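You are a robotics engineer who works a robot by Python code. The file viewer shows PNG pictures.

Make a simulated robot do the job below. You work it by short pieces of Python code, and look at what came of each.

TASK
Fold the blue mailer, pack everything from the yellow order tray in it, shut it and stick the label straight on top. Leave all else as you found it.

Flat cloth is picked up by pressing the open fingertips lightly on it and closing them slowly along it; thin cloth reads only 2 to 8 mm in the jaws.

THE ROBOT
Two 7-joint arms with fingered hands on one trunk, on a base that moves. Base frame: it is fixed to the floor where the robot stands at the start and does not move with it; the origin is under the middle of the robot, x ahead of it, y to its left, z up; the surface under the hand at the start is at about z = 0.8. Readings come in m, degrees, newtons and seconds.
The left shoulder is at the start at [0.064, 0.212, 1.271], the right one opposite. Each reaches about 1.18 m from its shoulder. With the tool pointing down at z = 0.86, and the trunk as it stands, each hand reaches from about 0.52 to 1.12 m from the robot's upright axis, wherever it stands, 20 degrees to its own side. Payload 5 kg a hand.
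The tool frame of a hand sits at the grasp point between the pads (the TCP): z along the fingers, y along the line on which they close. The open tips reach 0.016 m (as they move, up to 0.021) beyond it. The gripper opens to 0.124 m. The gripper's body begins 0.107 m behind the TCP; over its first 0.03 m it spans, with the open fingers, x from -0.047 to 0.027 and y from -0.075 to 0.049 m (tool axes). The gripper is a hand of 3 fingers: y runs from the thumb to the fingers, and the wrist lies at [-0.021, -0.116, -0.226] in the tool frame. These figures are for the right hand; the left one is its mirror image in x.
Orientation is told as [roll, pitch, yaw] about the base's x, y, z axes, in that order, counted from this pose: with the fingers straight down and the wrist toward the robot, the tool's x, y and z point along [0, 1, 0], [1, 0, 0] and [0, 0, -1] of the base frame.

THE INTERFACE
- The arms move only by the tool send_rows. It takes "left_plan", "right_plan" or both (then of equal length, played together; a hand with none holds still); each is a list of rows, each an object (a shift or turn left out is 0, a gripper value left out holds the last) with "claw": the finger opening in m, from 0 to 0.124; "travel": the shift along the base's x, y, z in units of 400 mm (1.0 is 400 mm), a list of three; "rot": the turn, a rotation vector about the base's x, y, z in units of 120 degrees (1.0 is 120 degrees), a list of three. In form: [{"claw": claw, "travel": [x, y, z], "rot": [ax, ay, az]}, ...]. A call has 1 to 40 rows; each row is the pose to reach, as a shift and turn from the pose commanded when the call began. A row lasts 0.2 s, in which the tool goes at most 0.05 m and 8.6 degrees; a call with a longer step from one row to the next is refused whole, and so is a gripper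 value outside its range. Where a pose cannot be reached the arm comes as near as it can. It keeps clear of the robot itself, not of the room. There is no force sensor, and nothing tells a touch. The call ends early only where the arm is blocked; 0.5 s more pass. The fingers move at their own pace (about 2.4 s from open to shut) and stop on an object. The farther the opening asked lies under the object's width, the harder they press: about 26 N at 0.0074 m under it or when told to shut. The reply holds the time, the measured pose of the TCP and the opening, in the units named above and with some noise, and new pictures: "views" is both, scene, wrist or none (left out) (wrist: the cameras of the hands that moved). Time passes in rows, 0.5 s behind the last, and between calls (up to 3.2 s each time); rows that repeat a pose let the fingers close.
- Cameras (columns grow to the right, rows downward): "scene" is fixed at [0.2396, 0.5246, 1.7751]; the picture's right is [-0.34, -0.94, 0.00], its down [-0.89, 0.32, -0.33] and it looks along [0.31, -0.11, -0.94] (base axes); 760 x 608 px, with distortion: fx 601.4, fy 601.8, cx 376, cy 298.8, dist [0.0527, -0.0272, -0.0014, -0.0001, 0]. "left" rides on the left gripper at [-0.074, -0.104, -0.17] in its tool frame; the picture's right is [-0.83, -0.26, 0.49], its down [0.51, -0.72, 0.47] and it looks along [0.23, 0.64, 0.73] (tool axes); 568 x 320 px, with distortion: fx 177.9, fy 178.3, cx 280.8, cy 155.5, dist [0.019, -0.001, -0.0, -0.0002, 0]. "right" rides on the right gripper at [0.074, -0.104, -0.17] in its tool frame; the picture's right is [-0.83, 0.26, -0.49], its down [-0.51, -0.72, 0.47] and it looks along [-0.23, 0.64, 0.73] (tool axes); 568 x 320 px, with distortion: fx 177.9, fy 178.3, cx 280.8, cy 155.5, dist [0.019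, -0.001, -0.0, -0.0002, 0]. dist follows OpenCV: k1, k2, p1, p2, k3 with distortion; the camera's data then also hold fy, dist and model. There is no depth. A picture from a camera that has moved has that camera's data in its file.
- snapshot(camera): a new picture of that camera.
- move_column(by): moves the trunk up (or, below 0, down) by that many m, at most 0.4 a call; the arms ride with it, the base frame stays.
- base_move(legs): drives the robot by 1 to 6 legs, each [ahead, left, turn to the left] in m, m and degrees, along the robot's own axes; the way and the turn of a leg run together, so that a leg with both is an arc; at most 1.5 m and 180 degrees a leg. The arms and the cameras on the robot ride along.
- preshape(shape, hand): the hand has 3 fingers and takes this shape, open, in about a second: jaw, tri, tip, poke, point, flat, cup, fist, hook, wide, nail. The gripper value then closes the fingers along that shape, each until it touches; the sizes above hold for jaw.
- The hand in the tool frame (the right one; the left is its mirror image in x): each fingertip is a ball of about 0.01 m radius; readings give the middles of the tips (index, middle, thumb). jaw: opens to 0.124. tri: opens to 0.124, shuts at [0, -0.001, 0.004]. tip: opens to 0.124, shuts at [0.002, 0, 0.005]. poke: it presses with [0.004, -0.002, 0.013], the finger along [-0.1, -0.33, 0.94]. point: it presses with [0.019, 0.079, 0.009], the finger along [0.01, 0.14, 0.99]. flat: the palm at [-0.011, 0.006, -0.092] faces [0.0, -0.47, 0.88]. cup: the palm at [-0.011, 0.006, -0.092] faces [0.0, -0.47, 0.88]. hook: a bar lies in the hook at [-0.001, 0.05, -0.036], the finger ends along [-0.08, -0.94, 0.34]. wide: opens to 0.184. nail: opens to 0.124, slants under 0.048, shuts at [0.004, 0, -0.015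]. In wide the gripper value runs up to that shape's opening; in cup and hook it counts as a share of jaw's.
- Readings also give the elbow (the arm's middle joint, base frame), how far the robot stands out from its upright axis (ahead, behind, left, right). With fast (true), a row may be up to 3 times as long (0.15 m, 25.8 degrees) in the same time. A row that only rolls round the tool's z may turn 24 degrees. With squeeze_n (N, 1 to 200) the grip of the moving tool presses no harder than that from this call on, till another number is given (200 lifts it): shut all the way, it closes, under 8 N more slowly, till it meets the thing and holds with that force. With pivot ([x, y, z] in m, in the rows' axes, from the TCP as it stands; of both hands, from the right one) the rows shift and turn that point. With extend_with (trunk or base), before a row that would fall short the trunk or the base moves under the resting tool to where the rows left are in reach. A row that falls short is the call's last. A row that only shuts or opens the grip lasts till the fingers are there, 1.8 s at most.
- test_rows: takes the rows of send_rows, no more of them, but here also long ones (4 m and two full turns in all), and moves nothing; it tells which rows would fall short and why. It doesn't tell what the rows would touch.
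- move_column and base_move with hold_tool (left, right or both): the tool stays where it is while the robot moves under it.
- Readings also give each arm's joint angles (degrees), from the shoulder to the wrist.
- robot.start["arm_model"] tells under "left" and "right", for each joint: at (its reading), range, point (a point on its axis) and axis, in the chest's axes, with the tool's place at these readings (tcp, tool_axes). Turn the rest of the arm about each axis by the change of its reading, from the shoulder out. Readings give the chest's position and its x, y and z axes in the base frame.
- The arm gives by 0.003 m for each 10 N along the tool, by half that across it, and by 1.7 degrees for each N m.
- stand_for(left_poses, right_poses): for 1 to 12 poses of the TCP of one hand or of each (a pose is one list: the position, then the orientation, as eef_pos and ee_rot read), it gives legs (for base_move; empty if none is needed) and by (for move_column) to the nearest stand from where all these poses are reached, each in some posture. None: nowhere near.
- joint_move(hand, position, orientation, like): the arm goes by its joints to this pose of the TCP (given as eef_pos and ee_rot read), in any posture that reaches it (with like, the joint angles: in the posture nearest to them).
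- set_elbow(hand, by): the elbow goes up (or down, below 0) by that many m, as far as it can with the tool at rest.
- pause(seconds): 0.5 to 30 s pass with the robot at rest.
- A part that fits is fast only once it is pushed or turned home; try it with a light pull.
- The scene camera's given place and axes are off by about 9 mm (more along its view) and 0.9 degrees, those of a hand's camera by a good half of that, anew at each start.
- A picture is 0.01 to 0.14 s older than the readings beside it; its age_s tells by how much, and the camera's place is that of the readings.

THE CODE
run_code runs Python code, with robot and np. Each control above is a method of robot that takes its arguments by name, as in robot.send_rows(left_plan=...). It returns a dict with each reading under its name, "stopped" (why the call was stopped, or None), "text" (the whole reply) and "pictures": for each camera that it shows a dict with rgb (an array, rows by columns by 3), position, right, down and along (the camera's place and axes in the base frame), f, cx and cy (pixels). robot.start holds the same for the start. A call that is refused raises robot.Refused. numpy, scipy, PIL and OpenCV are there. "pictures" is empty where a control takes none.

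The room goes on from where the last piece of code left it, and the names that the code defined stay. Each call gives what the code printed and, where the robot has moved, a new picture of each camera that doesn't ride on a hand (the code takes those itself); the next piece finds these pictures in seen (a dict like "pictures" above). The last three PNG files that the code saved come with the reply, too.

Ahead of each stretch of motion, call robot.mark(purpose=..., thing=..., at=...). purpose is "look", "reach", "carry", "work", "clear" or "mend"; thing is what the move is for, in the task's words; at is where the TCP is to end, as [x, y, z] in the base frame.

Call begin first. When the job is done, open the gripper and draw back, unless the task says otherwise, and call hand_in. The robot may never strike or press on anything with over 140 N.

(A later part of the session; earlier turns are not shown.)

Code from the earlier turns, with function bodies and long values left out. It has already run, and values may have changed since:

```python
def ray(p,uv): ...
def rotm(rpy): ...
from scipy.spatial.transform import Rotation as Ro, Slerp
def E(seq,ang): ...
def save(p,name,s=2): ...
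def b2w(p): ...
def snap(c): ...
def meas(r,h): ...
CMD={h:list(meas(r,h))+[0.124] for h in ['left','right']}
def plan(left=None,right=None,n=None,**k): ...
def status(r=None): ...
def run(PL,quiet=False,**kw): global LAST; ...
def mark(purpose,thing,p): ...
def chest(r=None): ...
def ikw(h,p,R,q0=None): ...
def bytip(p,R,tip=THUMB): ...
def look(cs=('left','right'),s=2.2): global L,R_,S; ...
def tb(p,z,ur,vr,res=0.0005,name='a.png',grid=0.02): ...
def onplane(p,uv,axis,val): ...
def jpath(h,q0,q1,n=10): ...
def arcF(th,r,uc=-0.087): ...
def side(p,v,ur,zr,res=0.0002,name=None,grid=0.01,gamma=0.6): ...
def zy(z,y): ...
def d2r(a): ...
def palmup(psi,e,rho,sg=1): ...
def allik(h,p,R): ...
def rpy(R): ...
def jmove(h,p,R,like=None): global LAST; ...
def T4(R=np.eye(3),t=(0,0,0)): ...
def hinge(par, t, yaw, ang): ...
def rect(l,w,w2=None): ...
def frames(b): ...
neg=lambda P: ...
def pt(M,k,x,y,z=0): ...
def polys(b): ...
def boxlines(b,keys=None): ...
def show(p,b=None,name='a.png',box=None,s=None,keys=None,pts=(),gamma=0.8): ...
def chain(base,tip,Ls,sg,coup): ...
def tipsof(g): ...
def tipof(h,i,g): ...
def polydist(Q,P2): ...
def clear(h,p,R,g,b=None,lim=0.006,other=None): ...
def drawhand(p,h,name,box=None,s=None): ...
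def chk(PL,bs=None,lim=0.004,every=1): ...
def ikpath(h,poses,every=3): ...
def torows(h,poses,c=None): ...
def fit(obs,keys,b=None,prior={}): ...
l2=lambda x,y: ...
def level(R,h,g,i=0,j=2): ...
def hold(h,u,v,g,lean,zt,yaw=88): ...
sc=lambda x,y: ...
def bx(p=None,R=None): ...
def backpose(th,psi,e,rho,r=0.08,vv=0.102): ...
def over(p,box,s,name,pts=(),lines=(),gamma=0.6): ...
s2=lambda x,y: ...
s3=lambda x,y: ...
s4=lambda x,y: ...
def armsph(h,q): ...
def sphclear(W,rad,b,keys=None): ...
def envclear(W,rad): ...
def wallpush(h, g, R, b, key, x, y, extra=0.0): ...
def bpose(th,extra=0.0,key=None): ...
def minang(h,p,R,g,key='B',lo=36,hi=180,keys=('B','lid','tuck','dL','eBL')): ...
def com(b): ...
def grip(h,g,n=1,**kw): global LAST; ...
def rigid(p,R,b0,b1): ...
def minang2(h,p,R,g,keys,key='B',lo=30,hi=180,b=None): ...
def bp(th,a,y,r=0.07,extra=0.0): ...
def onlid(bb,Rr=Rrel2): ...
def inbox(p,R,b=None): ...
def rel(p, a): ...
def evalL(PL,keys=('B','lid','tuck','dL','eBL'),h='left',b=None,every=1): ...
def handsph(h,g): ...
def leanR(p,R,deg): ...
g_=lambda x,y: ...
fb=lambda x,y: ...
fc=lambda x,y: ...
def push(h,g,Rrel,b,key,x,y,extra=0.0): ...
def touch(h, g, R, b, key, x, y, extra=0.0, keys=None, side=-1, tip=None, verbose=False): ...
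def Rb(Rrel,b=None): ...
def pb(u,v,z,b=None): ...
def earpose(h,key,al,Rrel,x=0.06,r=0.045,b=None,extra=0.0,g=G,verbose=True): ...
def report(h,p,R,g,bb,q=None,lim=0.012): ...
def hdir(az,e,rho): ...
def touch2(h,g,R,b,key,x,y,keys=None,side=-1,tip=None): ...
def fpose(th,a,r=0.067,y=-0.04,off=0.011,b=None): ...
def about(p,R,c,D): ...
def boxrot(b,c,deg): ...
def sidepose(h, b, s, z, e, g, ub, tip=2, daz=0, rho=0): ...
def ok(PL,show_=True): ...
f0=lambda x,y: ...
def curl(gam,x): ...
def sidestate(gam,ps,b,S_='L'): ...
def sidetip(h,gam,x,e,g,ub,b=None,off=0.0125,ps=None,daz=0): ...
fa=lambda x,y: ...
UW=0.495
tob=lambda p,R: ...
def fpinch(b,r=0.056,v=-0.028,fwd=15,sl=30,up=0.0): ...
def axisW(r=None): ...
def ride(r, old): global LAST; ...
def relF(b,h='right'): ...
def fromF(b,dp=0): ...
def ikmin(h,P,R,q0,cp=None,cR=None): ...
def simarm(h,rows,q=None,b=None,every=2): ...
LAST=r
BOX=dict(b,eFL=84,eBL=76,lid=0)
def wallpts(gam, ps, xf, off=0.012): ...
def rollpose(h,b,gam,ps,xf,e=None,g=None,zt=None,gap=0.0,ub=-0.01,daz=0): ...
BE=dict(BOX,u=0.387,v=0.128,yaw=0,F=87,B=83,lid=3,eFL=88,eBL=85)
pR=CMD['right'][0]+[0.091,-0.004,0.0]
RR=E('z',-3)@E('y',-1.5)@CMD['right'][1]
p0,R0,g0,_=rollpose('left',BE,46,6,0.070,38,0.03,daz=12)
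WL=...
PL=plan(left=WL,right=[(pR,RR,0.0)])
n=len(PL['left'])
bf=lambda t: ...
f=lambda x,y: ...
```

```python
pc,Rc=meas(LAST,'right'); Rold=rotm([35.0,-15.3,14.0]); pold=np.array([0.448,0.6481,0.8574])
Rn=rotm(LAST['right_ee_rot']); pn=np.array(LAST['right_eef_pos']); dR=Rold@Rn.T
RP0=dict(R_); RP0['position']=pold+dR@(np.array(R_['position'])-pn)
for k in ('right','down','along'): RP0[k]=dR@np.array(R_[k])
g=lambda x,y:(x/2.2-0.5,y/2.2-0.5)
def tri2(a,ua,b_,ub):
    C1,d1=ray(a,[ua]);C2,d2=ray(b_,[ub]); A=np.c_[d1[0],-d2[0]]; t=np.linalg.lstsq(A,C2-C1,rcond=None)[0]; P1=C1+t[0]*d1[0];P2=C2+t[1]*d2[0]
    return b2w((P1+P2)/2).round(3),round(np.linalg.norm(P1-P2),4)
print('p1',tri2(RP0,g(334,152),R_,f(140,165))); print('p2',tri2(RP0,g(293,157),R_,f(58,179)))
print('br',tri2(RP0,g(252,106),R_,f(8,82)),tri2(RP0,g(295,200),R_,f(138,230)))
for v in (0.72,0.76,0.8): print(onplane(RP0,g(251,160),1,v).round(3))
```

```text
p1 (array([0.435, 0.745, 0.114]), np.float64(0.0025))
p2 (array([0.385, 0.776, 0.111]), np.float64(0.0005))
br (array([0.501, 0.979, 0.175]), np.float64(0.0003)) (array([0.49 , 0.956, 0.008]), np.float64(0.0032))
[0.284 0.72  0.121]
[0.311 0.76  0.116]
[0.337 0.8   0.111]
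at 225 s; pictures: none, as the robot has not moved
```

```python
_env0=envclear
def envclear(W,rad):
    d=_env0(W,rad)
    dr=np.linalg.norm(np.c_[np.maximum(0.30-W[:,0],0),np.maximum(0.745-W[:,1],0),np.maximum(W[:,2]-0.125,0)],axis=1)-rad
    dw=UW-W[:,0]-rad
    return np.minimum(d,np.minimum(dr,dw))
p0,R0,g0,_=rollpose('left',BE,46,6,0.070,39,0.03,daz=18)
WL=[([0.19,0.44,0.19],Ro.from_matrix([CMD['left'][1],R0]).mean().as_matrix(),0.085),([0.31,0.438,0.13],R0,0.045),(p0+[0,0.027,-0.002],R0,0.03)]
PL=plan(left=WL,right=[(pR,RR,0.0)])
chk({'left':PL['left']},bf,lim=0.02)
simarm('left',PL['left'],b=bf)
if ok(PL):
    mark('work','blue mailer (walls up against the room wall)',pR)
    r=run(PL); BOX=dict(BE)
    look(())
    show(S,BOX,'a.png',box=(0,0,380,380)); show(R_,BOX,'b.png',box=(60,0,440,260)); show(L,BOX,'c.png')
```

```text
0 [0.11  0.417 0.222] [ 19  52   6 111 142 -58 -79] 0.0 0.0 el [-0.32  0.81  0.18] env 106 box 335
2 [0.164 0.432 0.201] [ 26  52   1 103 140 -59 -79] 0.0 0.0 el [-0.29  0.8   0.18] env 96 box 333
4 [0.219 0.44  0.175] [ 33  50  -4  95 137 -60 -80] 0.0 0.0 el [-0.25  0.78  0.17] env 82 box 322
6 [0.278 0.439 0.146] [ 41  47 -10  86 133 -61 -81] 0.0 0.0 el [-0.21  0.76  0.16] env 66 box 303
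8 [0.337 0.428 0.113] [ 50  42 -14  74 130 -63 -84] 0.0 0.0 el [-0.16  0.72  0.16] env 45 box 273
9 [0.368 0.418 0.094] [ 54  39 -16  67 128 -65 -87] 0.0 0.0 el [-0.13  0.69  0.16] env 32 box 252
every row is in reach
["left joints allow a turn about the tool's z of: [100.0, -60.0]", "right joints allow a turn about the tool's z of: [140.0, -190.0]"]
t 228.0 stopped None
left pos [0.3691 0.4236 0.0932] err mm [ 1.5  5.9 -0.6] rot err [-0.1 -0.2  0.1] w 0.0307 q [54.7, 38.8, -16.1, 65.7, 128.4, -66.0, -87.4] elbow [-0.13  0.69  0.16]
   tips [[0.3668, 0.4033, 0.1095], [0.3902, 0.4102, 0.1098], [0.3648, 0.4357, 0.0713]]
right pos [0.299  0.0952 0.0593] err mm [3.2 2.2 0.4] rot err [ 0.2 -0.1  0.3] w 0.0 q [54.9, 24.8, -33.6, 96.4, 40.8, -52.0, 39.6] elbow [-0.25 -0.2   0.1 ]
   tips [[0.3048, 0.1045, 0.0619], [0.3068, 0.0847, 0.0489], [0.289, 0.0987, 0.0561]]
at 228 s; pictures: scene, a.png, b.png, c.png
```

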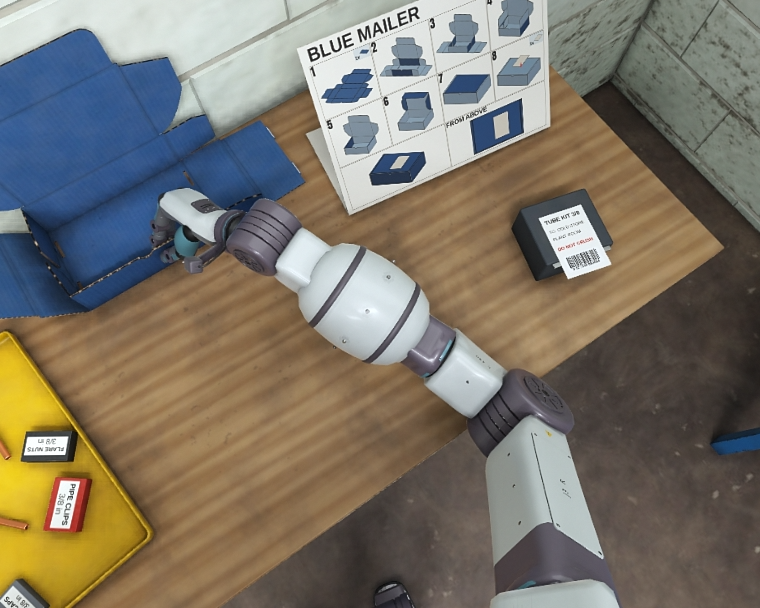

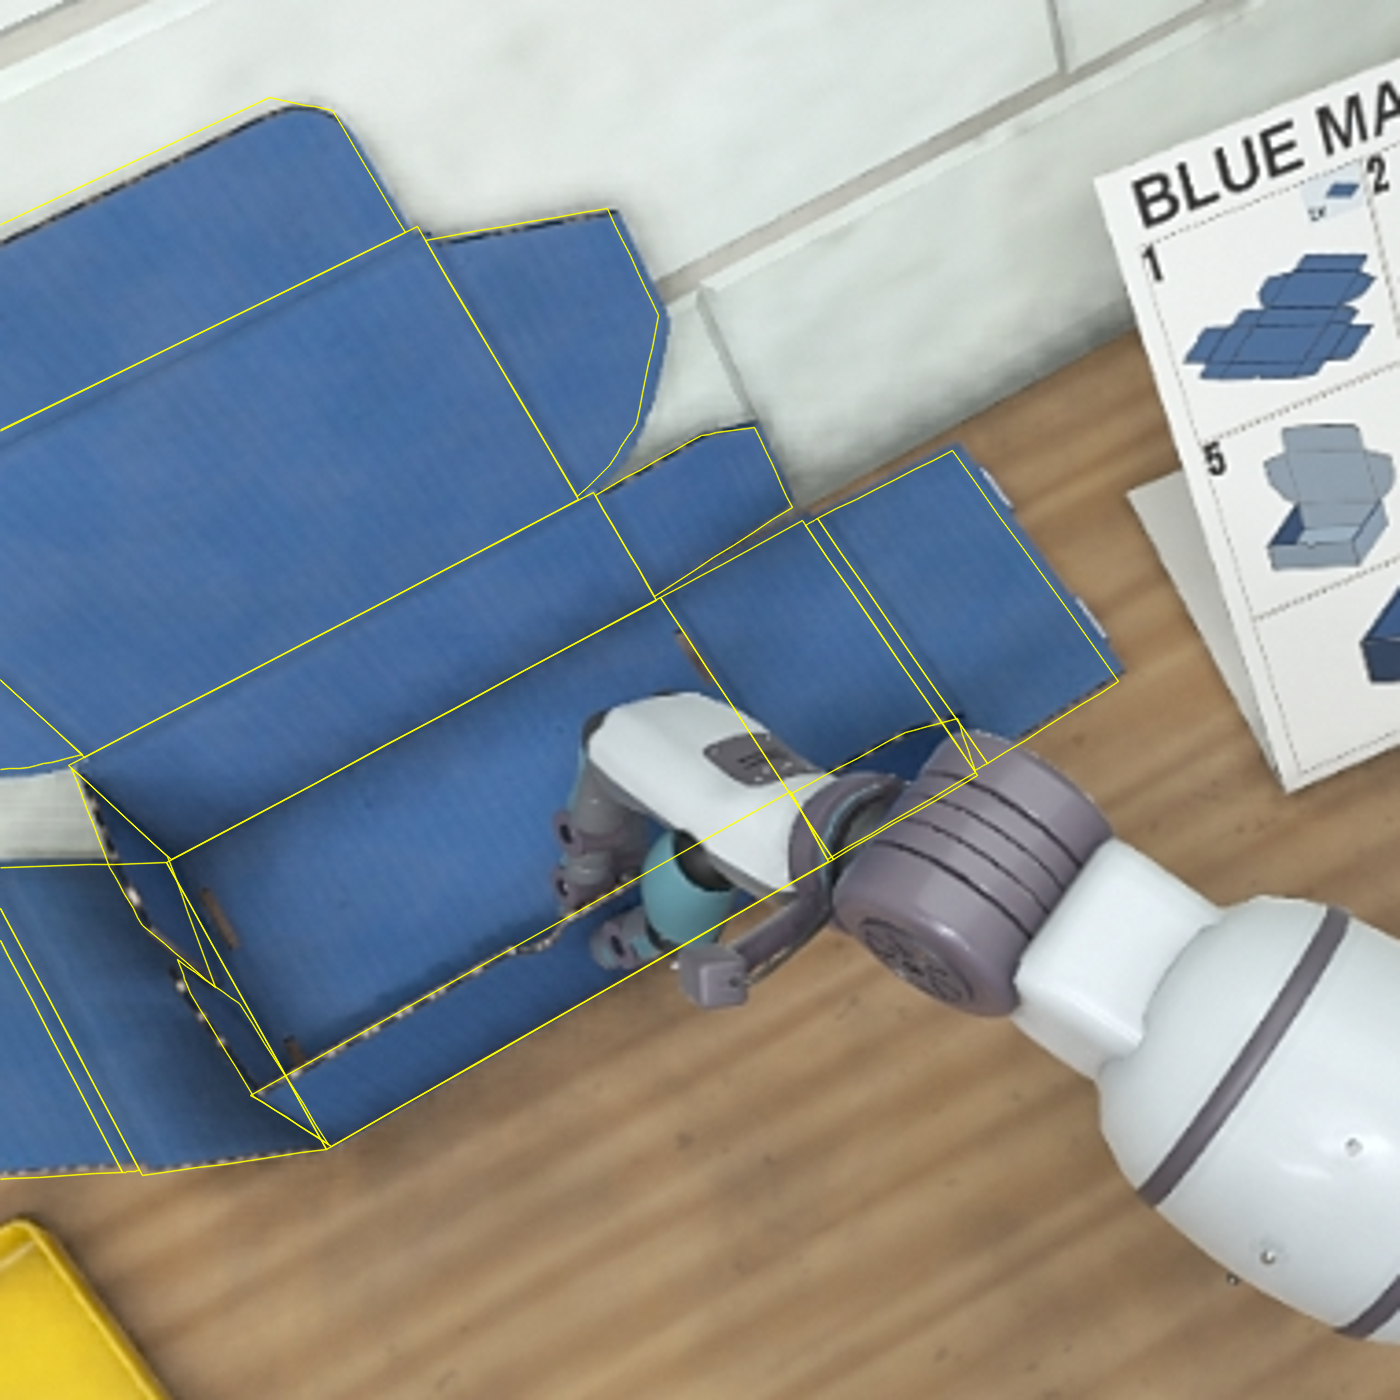

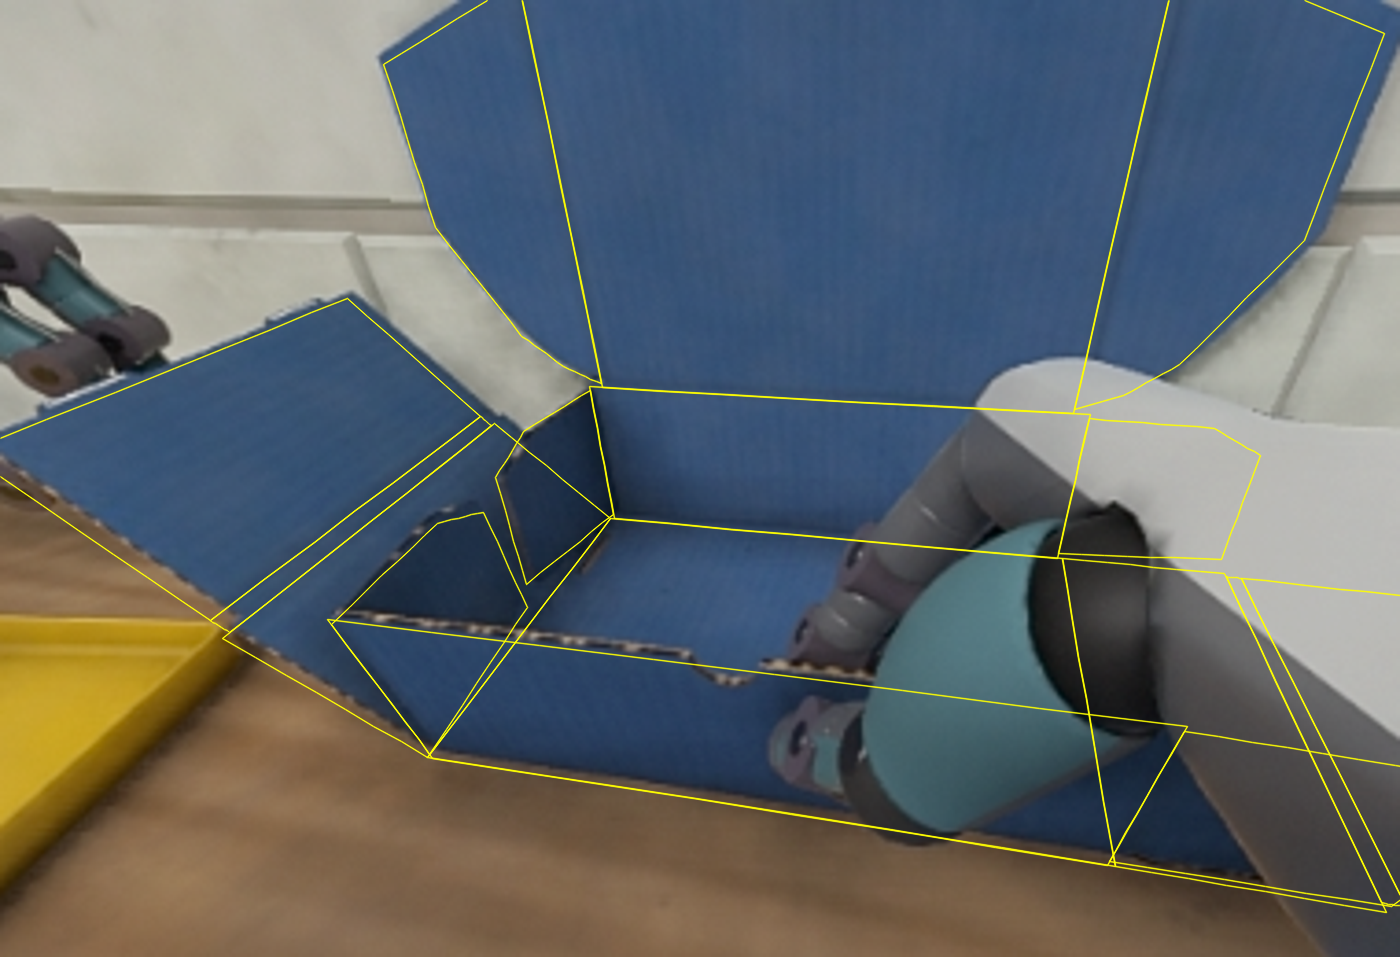

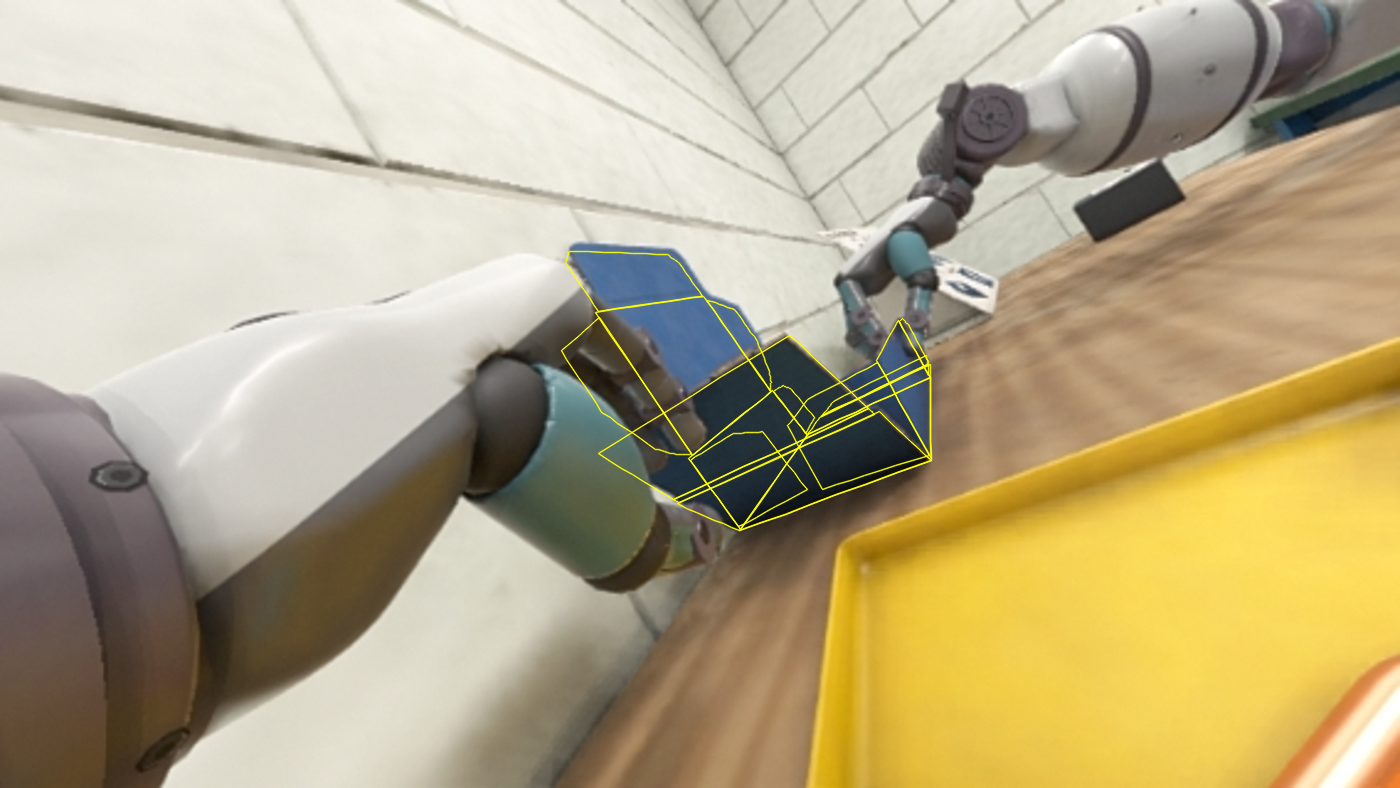

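```python
print(LAST['text'])
for i in range(3): print(b2w(snap('left')['position']).round(4))
show(L,BOX,'c.png',box=(260,110,400,230),keys=['base','oL','iL','F'],gamma=0.55)
```

```text
t: 228.0
left_eef_pos: [0.7394, 1.0493, 0.8932]
left_ee_rot: [0.2, -51.1, -58.3]
left_gripper_width: 0.0307
left_shape: jaw
left_fingertips: [[-0.0084, 0.0244, 0.0042], [0.016, 0.025, 0.0046], [-0.0004, -0.0251, 0.0037]]
left_joint angles: [54.7, 38.8, -16.1, 65.7, 128.4, -66.0, -87.4]
left_elbow: [0.1922, 1.1926, 0.9603]
right_eef_pos: [0.7497, 0.7137, 0.8593]
right_ee_rot: [34.9, -8.5, 8.7]
right_gripper_width: 0.0
right_shape: jaw
right_fingertips: [[0.0091, 0.0052, 0.0041], [-0.0146, 0.007, 0.0039], [0.0012, -0.0107, 0.0028]]
right_joint angles: [54.9, 24.8, -33.6, 96.4, 40.8, -52.0, 39.6]
right_elbow: [0.289, 0.2923, 0.9035]
left joints allow a turn about the tool's z of: [100.0, -60.0]
right joints allow a turn about the tool's z of: [140.0, -190.0]
trunk travel left (down, up): [-0.462, 0.101]
robot x, y, heading: [-0.059, 0.6682, 4.3]
stands out: [0.866, 0.26, 0.626, 0.487]
chest position: [-0.0085, 0.6684, 1.2793]
chest axes: [[0.9082, 0.0661, -0.4132], [-0.0727, 0.9974, -0.0001], [0.4121, 0.0301, 0.9107]]
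[0.2368 0.5924 0.1212]
[0.2368 0.5924 0.1212]
[0.2368 0.5924 0.1212]
at 228 s; pictures: c.png
```

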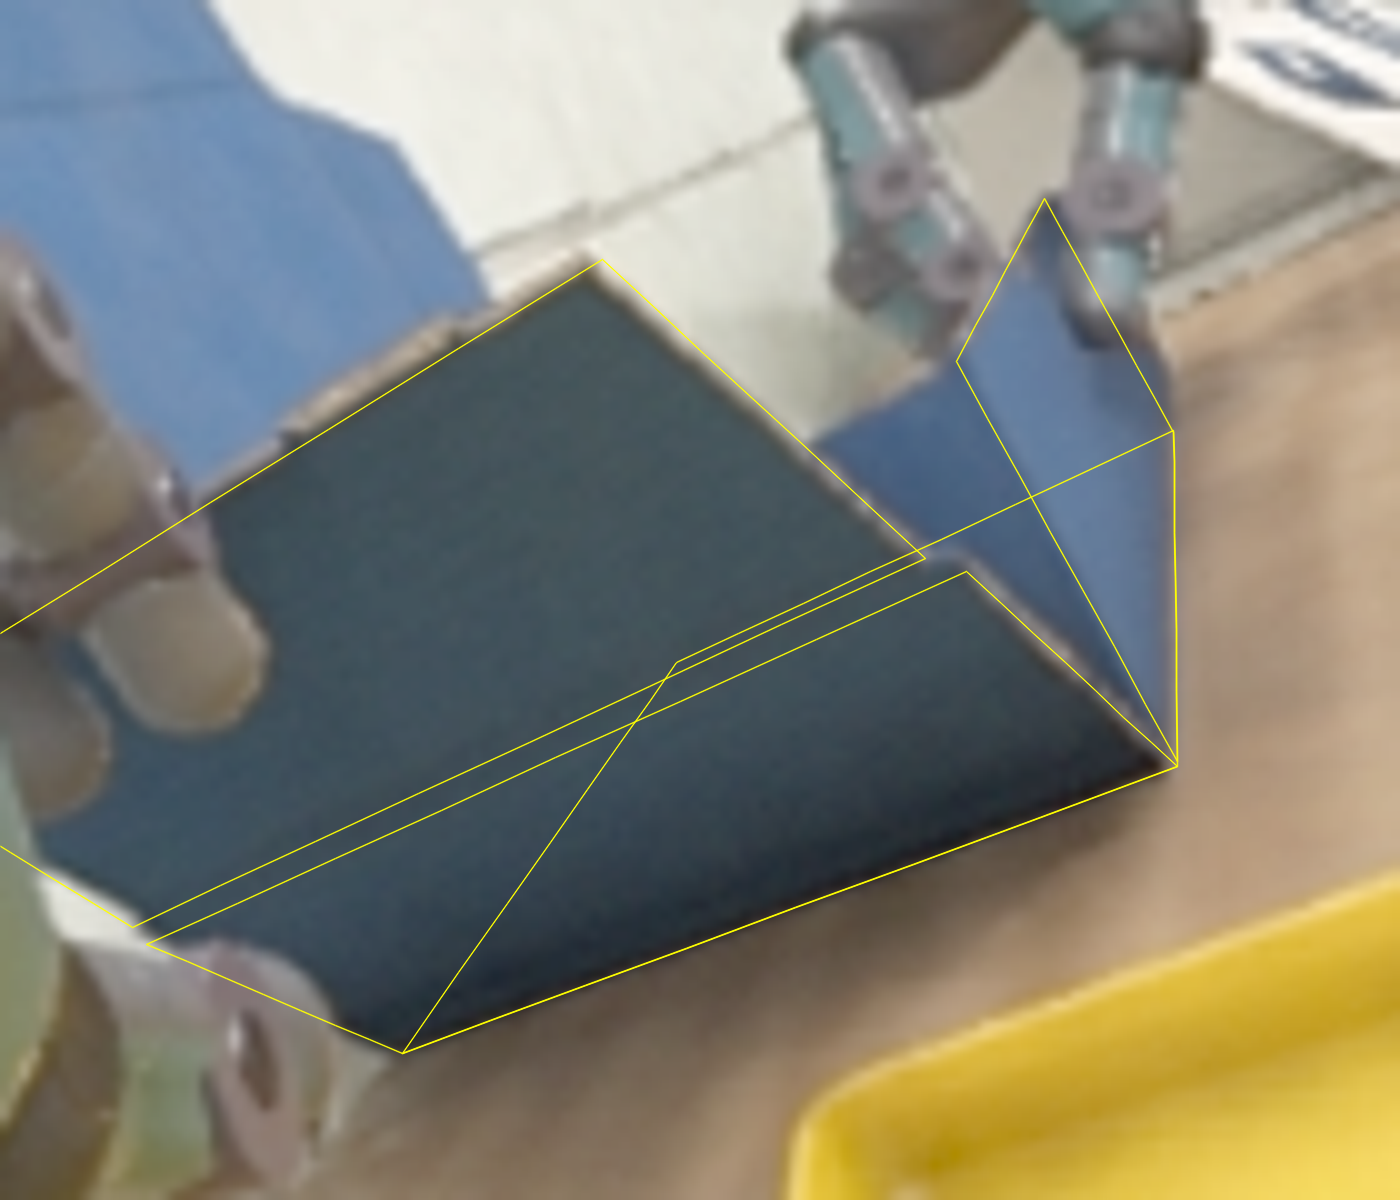

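```python
CMD['left'][0]=CMD['left'][0]+[0.001,0.004,0]; CMD['right'][0]=CMD['right'][0]+[0.002,0.002,0]
BOX.update(u=0.388,v=0.127,yaw=0.3,eFL=86,eBL=85,oL=47)
UB=-0.035
ST=[(47,6,0.070,39,0.03,None,0,17),(60,14,0.066,38,0.04,None,0,15),(75,24,0.063,38,0.055,None,0,12),(90,35,0.060,39,0.07,None,0,8),(91,60,0.058,None,None,0.056,0.008,4),(91,90,0.056,None,None,0.052,0.003,1),
(90,120,0.052,None,None,0.047,0.0,0),(90,145,0.050,None,None,0.044,0,0),(90,165,0.046,None,None,0.041,0,0),(90,180,0.042,None,None,0.040,0,0)]
WP=[]
for gam,ps,xf,e,g,zt,gap,daz in ST:
    p,R,g,e=rollpose('left',BOX,gam,ps,xf,e,g,zt,gap,ub=UB,daz=daz); bb=sidestate(gam,ps,BOX); WP.append((p,R,g,0.018))
    print(gam,ps,round(e),round(g,3),p.round(3),clear('left',p,R,g,bb,0.012,CMD['right']))
PL=plan(left=WP[:5],wmax=6); n=len(PL['left']); pr=CMD['right'][0]+[0,0,-0.004]
PL['right']=[(CMD['right'][0]+(pr-CMD['right'][0])*min(1,(i+1)/2),CMD['right'][1],0.0) for i in range(n)]
simarm('left',PL['left']); ok(PL)
```

```text
47 6 39 0.03 [0.343 0.388 0.098] {'iL': ('index', -6)}
60 14 38 0.04 [0.343 0.352 0.117] {'iL': ('index', -2)}
75 24 38 0.055 [0.343 0.308 0.124] {'iL': ('index', -2)}
90 35 39 0.07 [0.344 0.263 0.113] {'iL': ('index', 0)}
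91 60 44 0.079 [0.346 0.246 0.094] {'eFL': ('thumb', 7), 'oL': ('thumb', 9), 'iL': ('index', 1)}
91 90 59 0.07 [0.348 0.237 0.079] {'eFL': ('thumb', 2), 'oL': ('thumb', 4), 'iL': ('middle', 1)}
90 120 72 0.053 [0.349 0.238 0.063] {'eFL': ('thumb', 0), 'oL': ('thumb', 1), 'iL': ('middle', 1)}
90 145 84 0.038 [0.349 0.243 0.052] {'eFL': ('thumb', 0), 'oL': ('thumb', 1), 'iL': ('middle', 1)}
90 165 89 0.023 [0.349 0.25  0.046] {'eFL': ('thumb', 0), 'oL': ('thumb', 1), 'iL': ('middle', 1)}
90 180 90 0.012 [0.349 0.256 0.045] {'eFL': ('thumb', 0), 'oL': ('thumb', 1), 'iL': ('middle', 1)}
0 [0.359 0.409 0.095] [ 53  39 -16  69 128 -64 -86] 0.0 0.0 el [-0.14  0.69  0.16] env 32 box 252
2 [0.343 0.382 0.101] [ 51  39 -17  74 128 -61 -85] 0.0 0.0 el [-0.15  0.69  0.15] env 33 box 237
4 [0.343 0.353 0.117] [ 53  38 -18  75 127 -61 -83] 0.0 0.0 el [-0.14  0.68  0.15] env 41 box 213
6 [0.343 0.32  0.122] [ 55  36 -20  75 126 -61 -82] 0.0 0.0 el [-0.12  0.67  0.15] env 44 box 183
8 [0.344 0.287 0.119] [ 57  34 -22  73 125 -62 -82] 0.0 0.0 el [-0.11  0.65  0.15] env 43 box 152
10 [0.345 0.258 0.107] [ 60  32 -25  70 123 -64 -82] 0.0 0.0 el [-0.09  0.63  0.15] env 44 box 120
11 [0.346 0.246 0.094] [ 63  31 -28  68 121 -67 -82] 0.0 0.0 el [-0.07  0.62  0.16] env 49 box 105
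every row is in reach
at 228 s; pictures: scene
```

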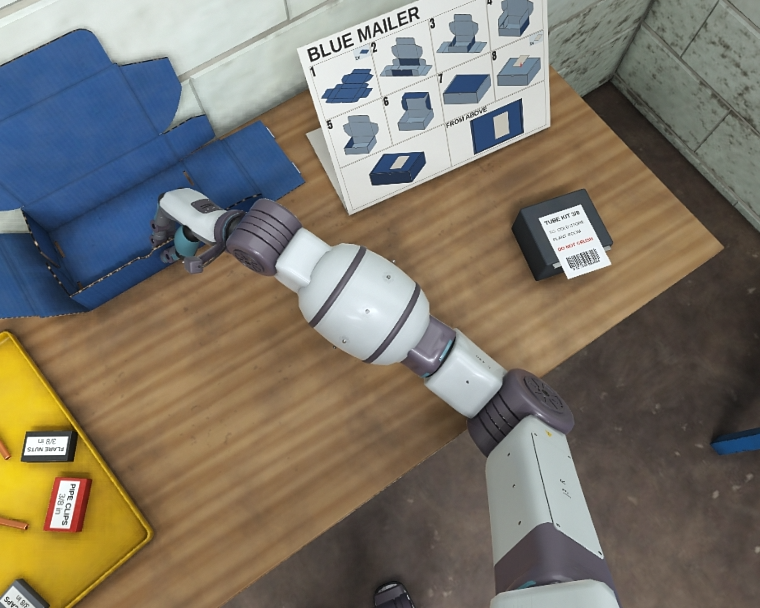

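```python
ST=[(47,6,0.068,39,0.03,None,0,17),(60,14,0.062,38,0.04,None,0,15),(75,24,0.058,38,0.055,None,0,12),(90,35,0.056,39,0.07,None,0,8),(91,60,0.056,None,None,0.056,0.008,4),(91,90,0.055,None,None,0.052,0.003,1),
(90,120,0.052,None,None,0.047,0.0,0),(90,145,0.050,None,None,0.044,0,0),(90,165,0.046,None,None,0.041,0,0),(90,180,0.042,None,None,0.040,0,0)]
def rollwps(h,b,ST,ub,step=0.018):
    W=[]
    for gam,ps,xf,e,g,zt,gap,daz in ST:
        p,R,g,e=rollpose(h,b,gam,ps,xf,e,g,zt,gap,ub=ub,daz=daz); W.append((p,R,g,step))
    return W
WP=rollwps('left',BOX,ST,UB)
PL=plan(left=WP[:5],wmax=6); n=len(PL['left'])
PL['right']=[(CMD['right'][0]+(pr-CMD['right'][0])*min(1,(i+1)/2),CMD['right'][1],0.0) for i in range(n)]
if ok(PL):
    mark('work','blue mailer (left side wall)',WP[4][0])
    r=run(PL); BOX=sidestate(91,60,BOX)
    look(())
    show(S,BOX,'a.png',box=(0,0,380,380)); show(R_,BOX,'b.png',box=(60,0,440,260)); show(L,BOX,'c.png',box=(160,40,480,260),gamma=0.6)
```

```text
every row is in reach
["left joints allow a turn about the tool's z of: [100.0, -50.0]", "right joints allow a turn about the tool's z of: [140.0, -190.0]"]
t 230.7 stopped None
left pos [0.346  0.2469 0.0933] err mm [-0.2 -0.5 -0.6] rot err [-0.3 -0.   0.2] w 0.0732 q [62.8, 30.7, -27.9, 67.2, 121.0, -66.7, -82.4] elbow [-0.08  0.62  0.16]
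   tips [[0.3402, 0.2084, 0.1269], [0.3642, 0.2116, 0.1239], [0.3434, 0.2766, 0.0566]]
right pos [0.2982 0.0959 0.0593] err mm [0.4 0.9 4.4] rot err [ 0.1 -0.3  0.2] w 0.0 q [54.8, 24.8, -33.6, 96.4, 40.8, -51.7, 39.4] elbow [-0.25 -0.2   0.1 ]
   tips [[0.3045, 0.1026, 0.0589], [0.306, 0.0844, 0.0475], [0.2881, 0.0994, 0.0561]]
at 231 s; pictures: scene, a.png, b.png, c.png
```

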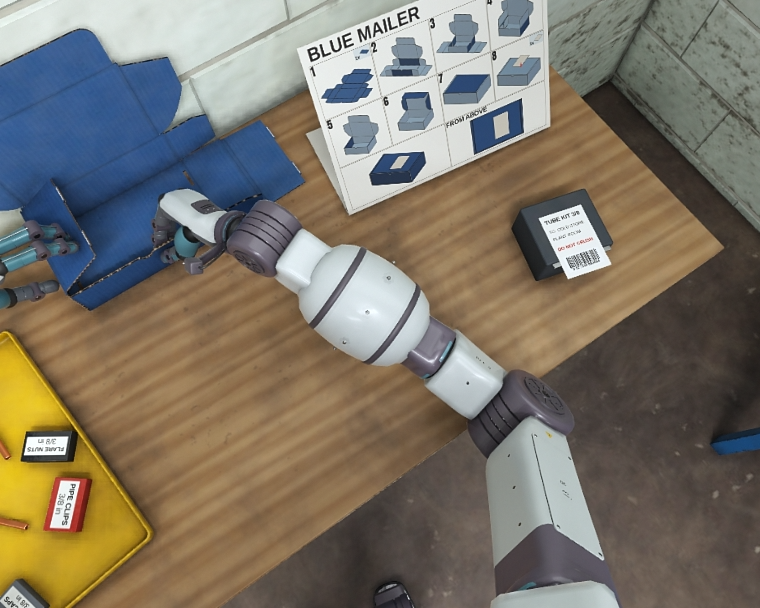

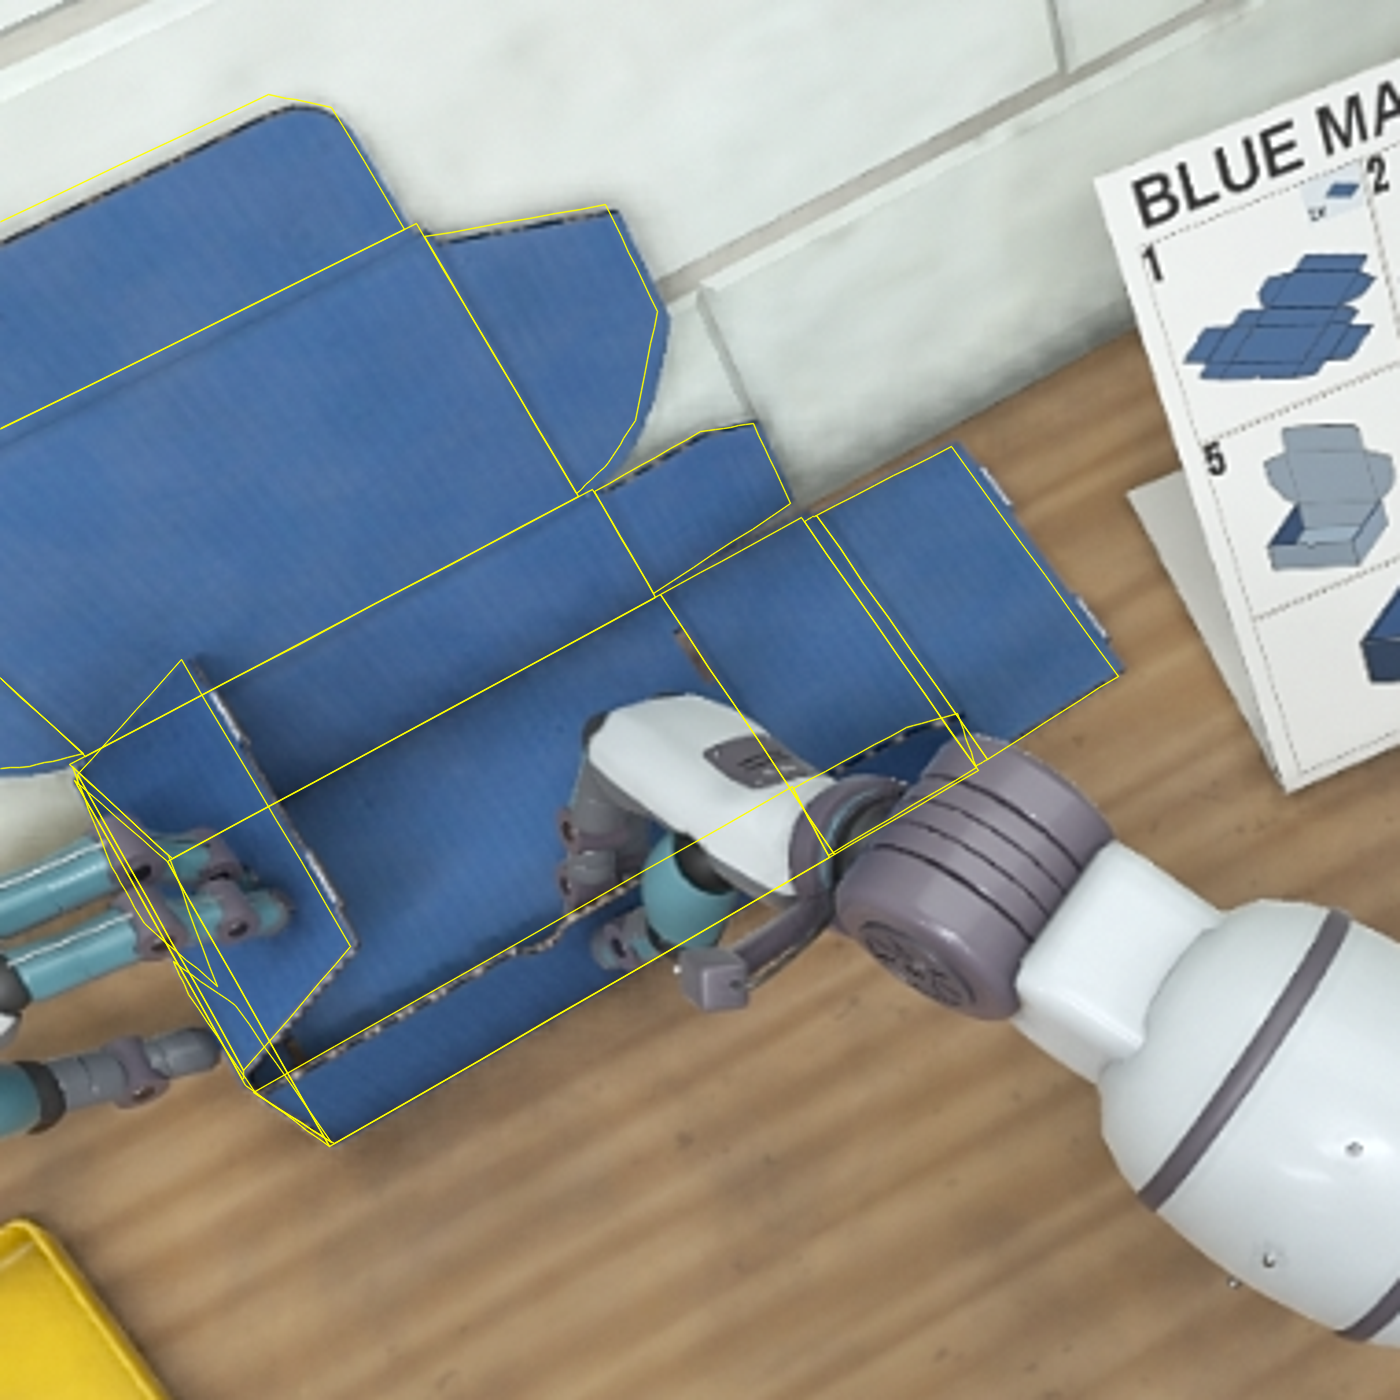

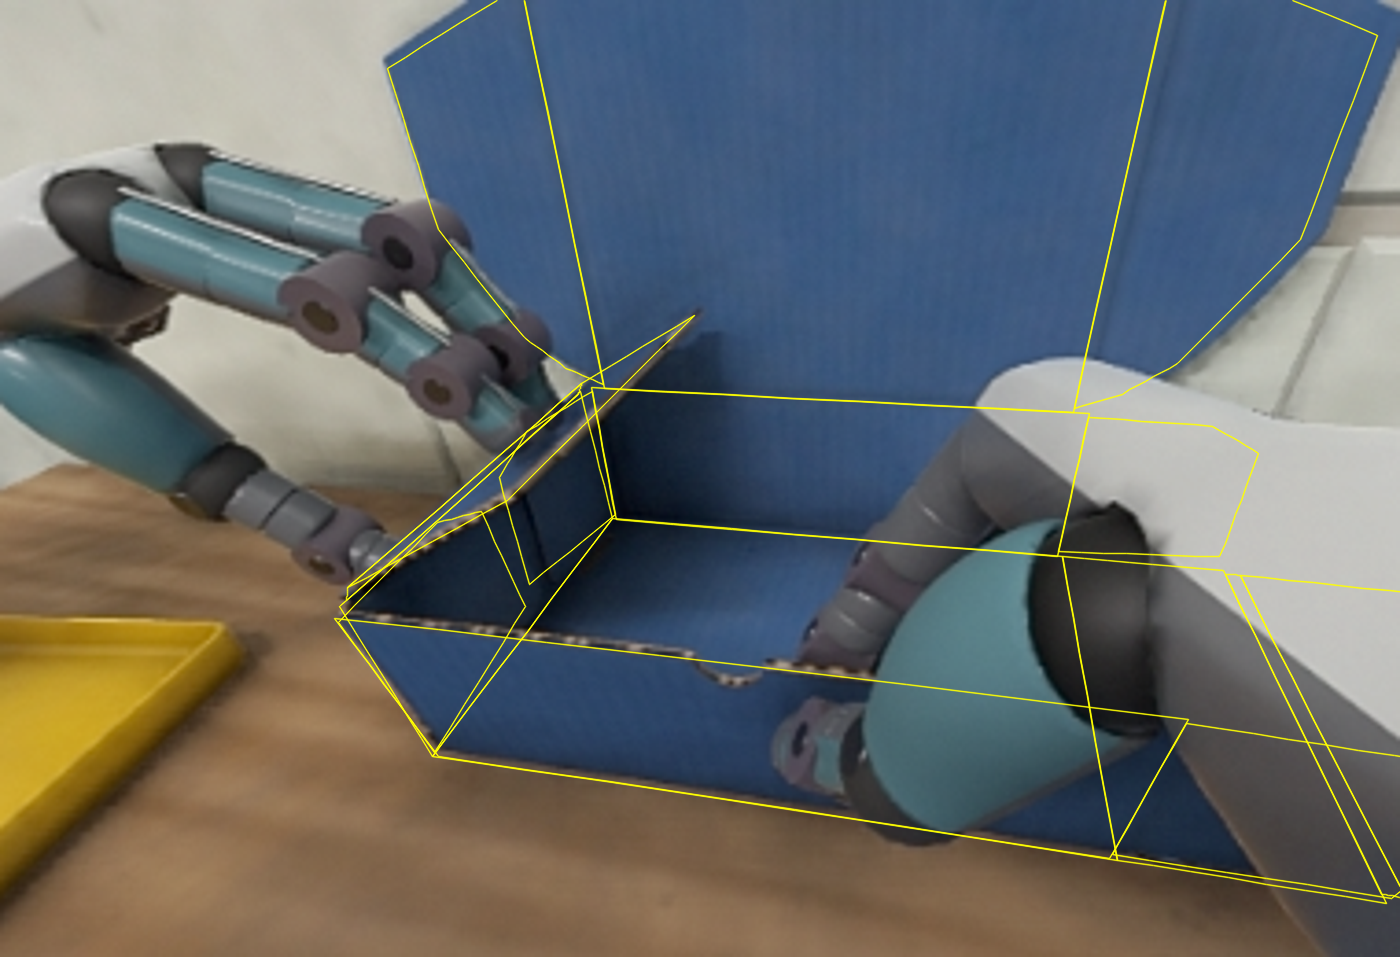

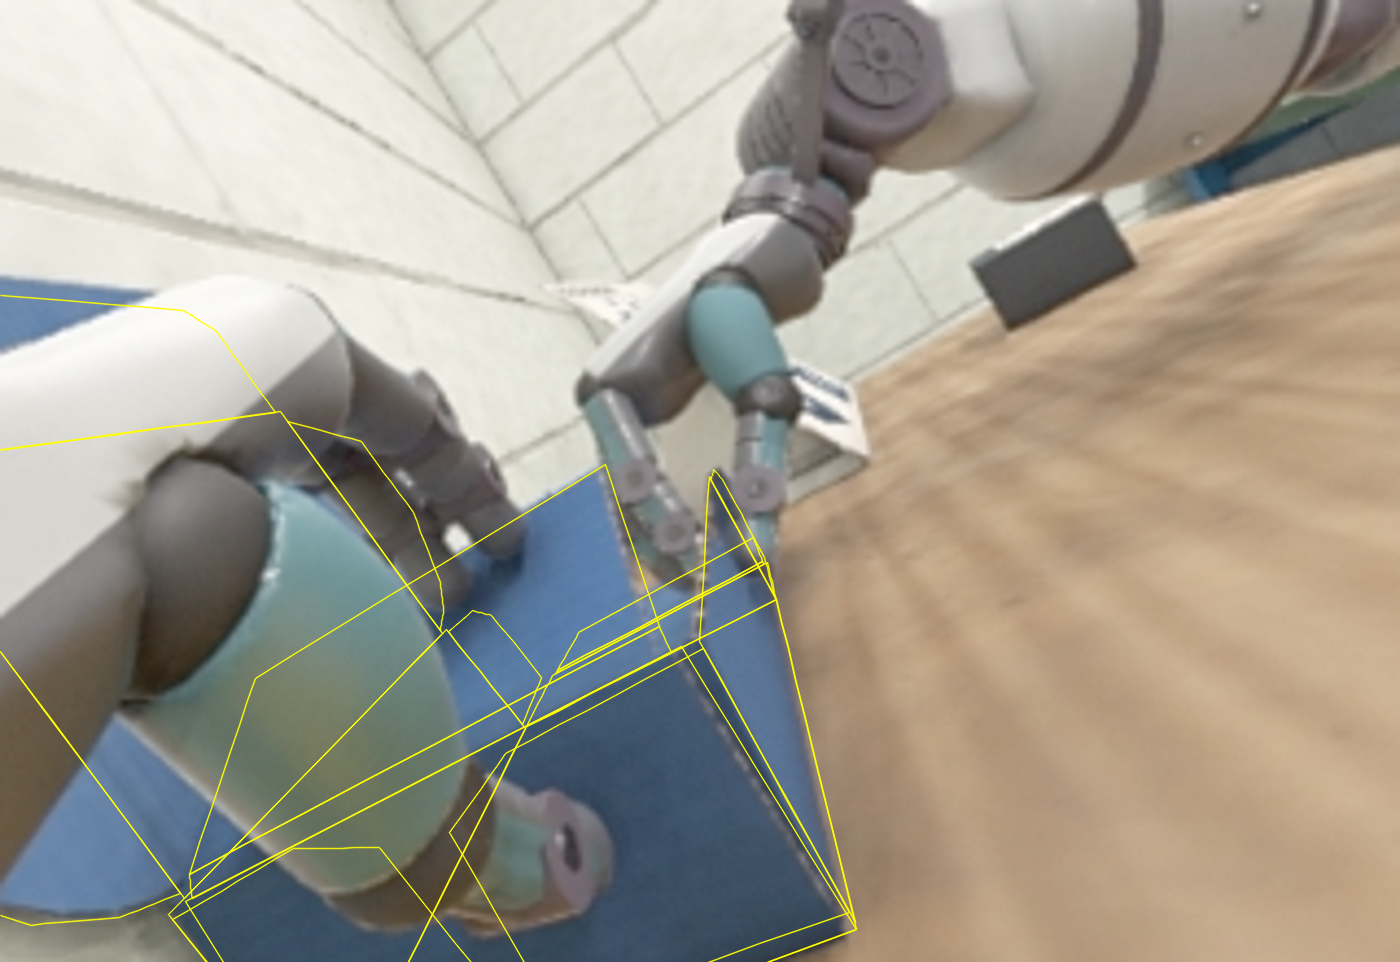

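```python
BOX.update(v=0.1262,u=0.389)
WP=rollwps('left',BOX,ST,UB,step=0.012)
PL=plan(left=WP[5:8],wmax=5)
simarm('left',PL['left']); chk(PL,lambda t:sidestate(90,60+85*t,BOX),lim=-1)
if ok(PL):
    mark('work','blue mailer (left inner wall)',WP[7][0])
    r=run(PL); BOX=sidestate(90,145,BOX)
    look(())
    show(S,BOX,'a.png',box=(0,160,200,360)); show(R_,BOX,'b.png',box=(100,40,340,230),gamma=0.6); show(L,BOX,'c.png',box=(160,60,440,280),gamma=0.6)
```

```text
0 [0.347 0.244 0.089] [ 65  31 -31  67 118 -67 -80] 0.0 0.0 el [-0.07  0.62  0.17] env 60 box 216
2 [0.349 0.238 0.08 ] [ 69  32 -36  67 112 -68 -75] 0.0 0.0 el [-0.05  0.62  0.19] env 85 box 205
4 [0.35  0.237 0.07 ] [ 72  32 -41  68 105 -68 -70] 0.0 0.0 el [-0.04  0.62  0.21] env 105 box 189
6 [0.35  0.239 0.06 ] [ 76  33 -46  69  99 -69 -65] 0.0 0.0 el [-0.02  0.61  0.23] env 123 box 174
8 [0.35  0.242 0.052] [ 79  32 -50  69  92 -71 -60] 0.0 0.0 el [-0.01  0.61  0.25] env 137 box 163
every row is in reach
["left joints allow a turn about the tool's z of: [110.0, -210.0]"]
t 233.2 stopped None
left pos [0.3486 0.2396 0.0527] err mm [-1.2 -2.5  1.1] rot err [-0.4 -0.3  0.1] w 0.0446 q [79.1, 33.1, -51.6, 70.3, 93.1, -69.8, -59.3] elbow [-0.01  0.61  0.25]
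   tips [[0.3415, 0.2079, 0.0507], [0.3641, 0.2049, 0.0516], [0.3481, 0.2669, 0.0465]]
right pos [0.2995 0.094  0.0583] err mm [ 1.7 -0.9  3.4] rot err [ 0.2 -0.2  0.1] w 0.0 q [54.9, 24.9, -33.5, 96.3, 40.7, -51.8, 39.5] elbow [-0.25 -0.2   0.1 ]
   tips [[0.3068, 0.1042, 0.0609], [0.3086, 0.0825, 0.0469], [0.2897, 0.0983, 0.0557]]
at 233 s; pictures: scene, a.png, b.png, c.png
```

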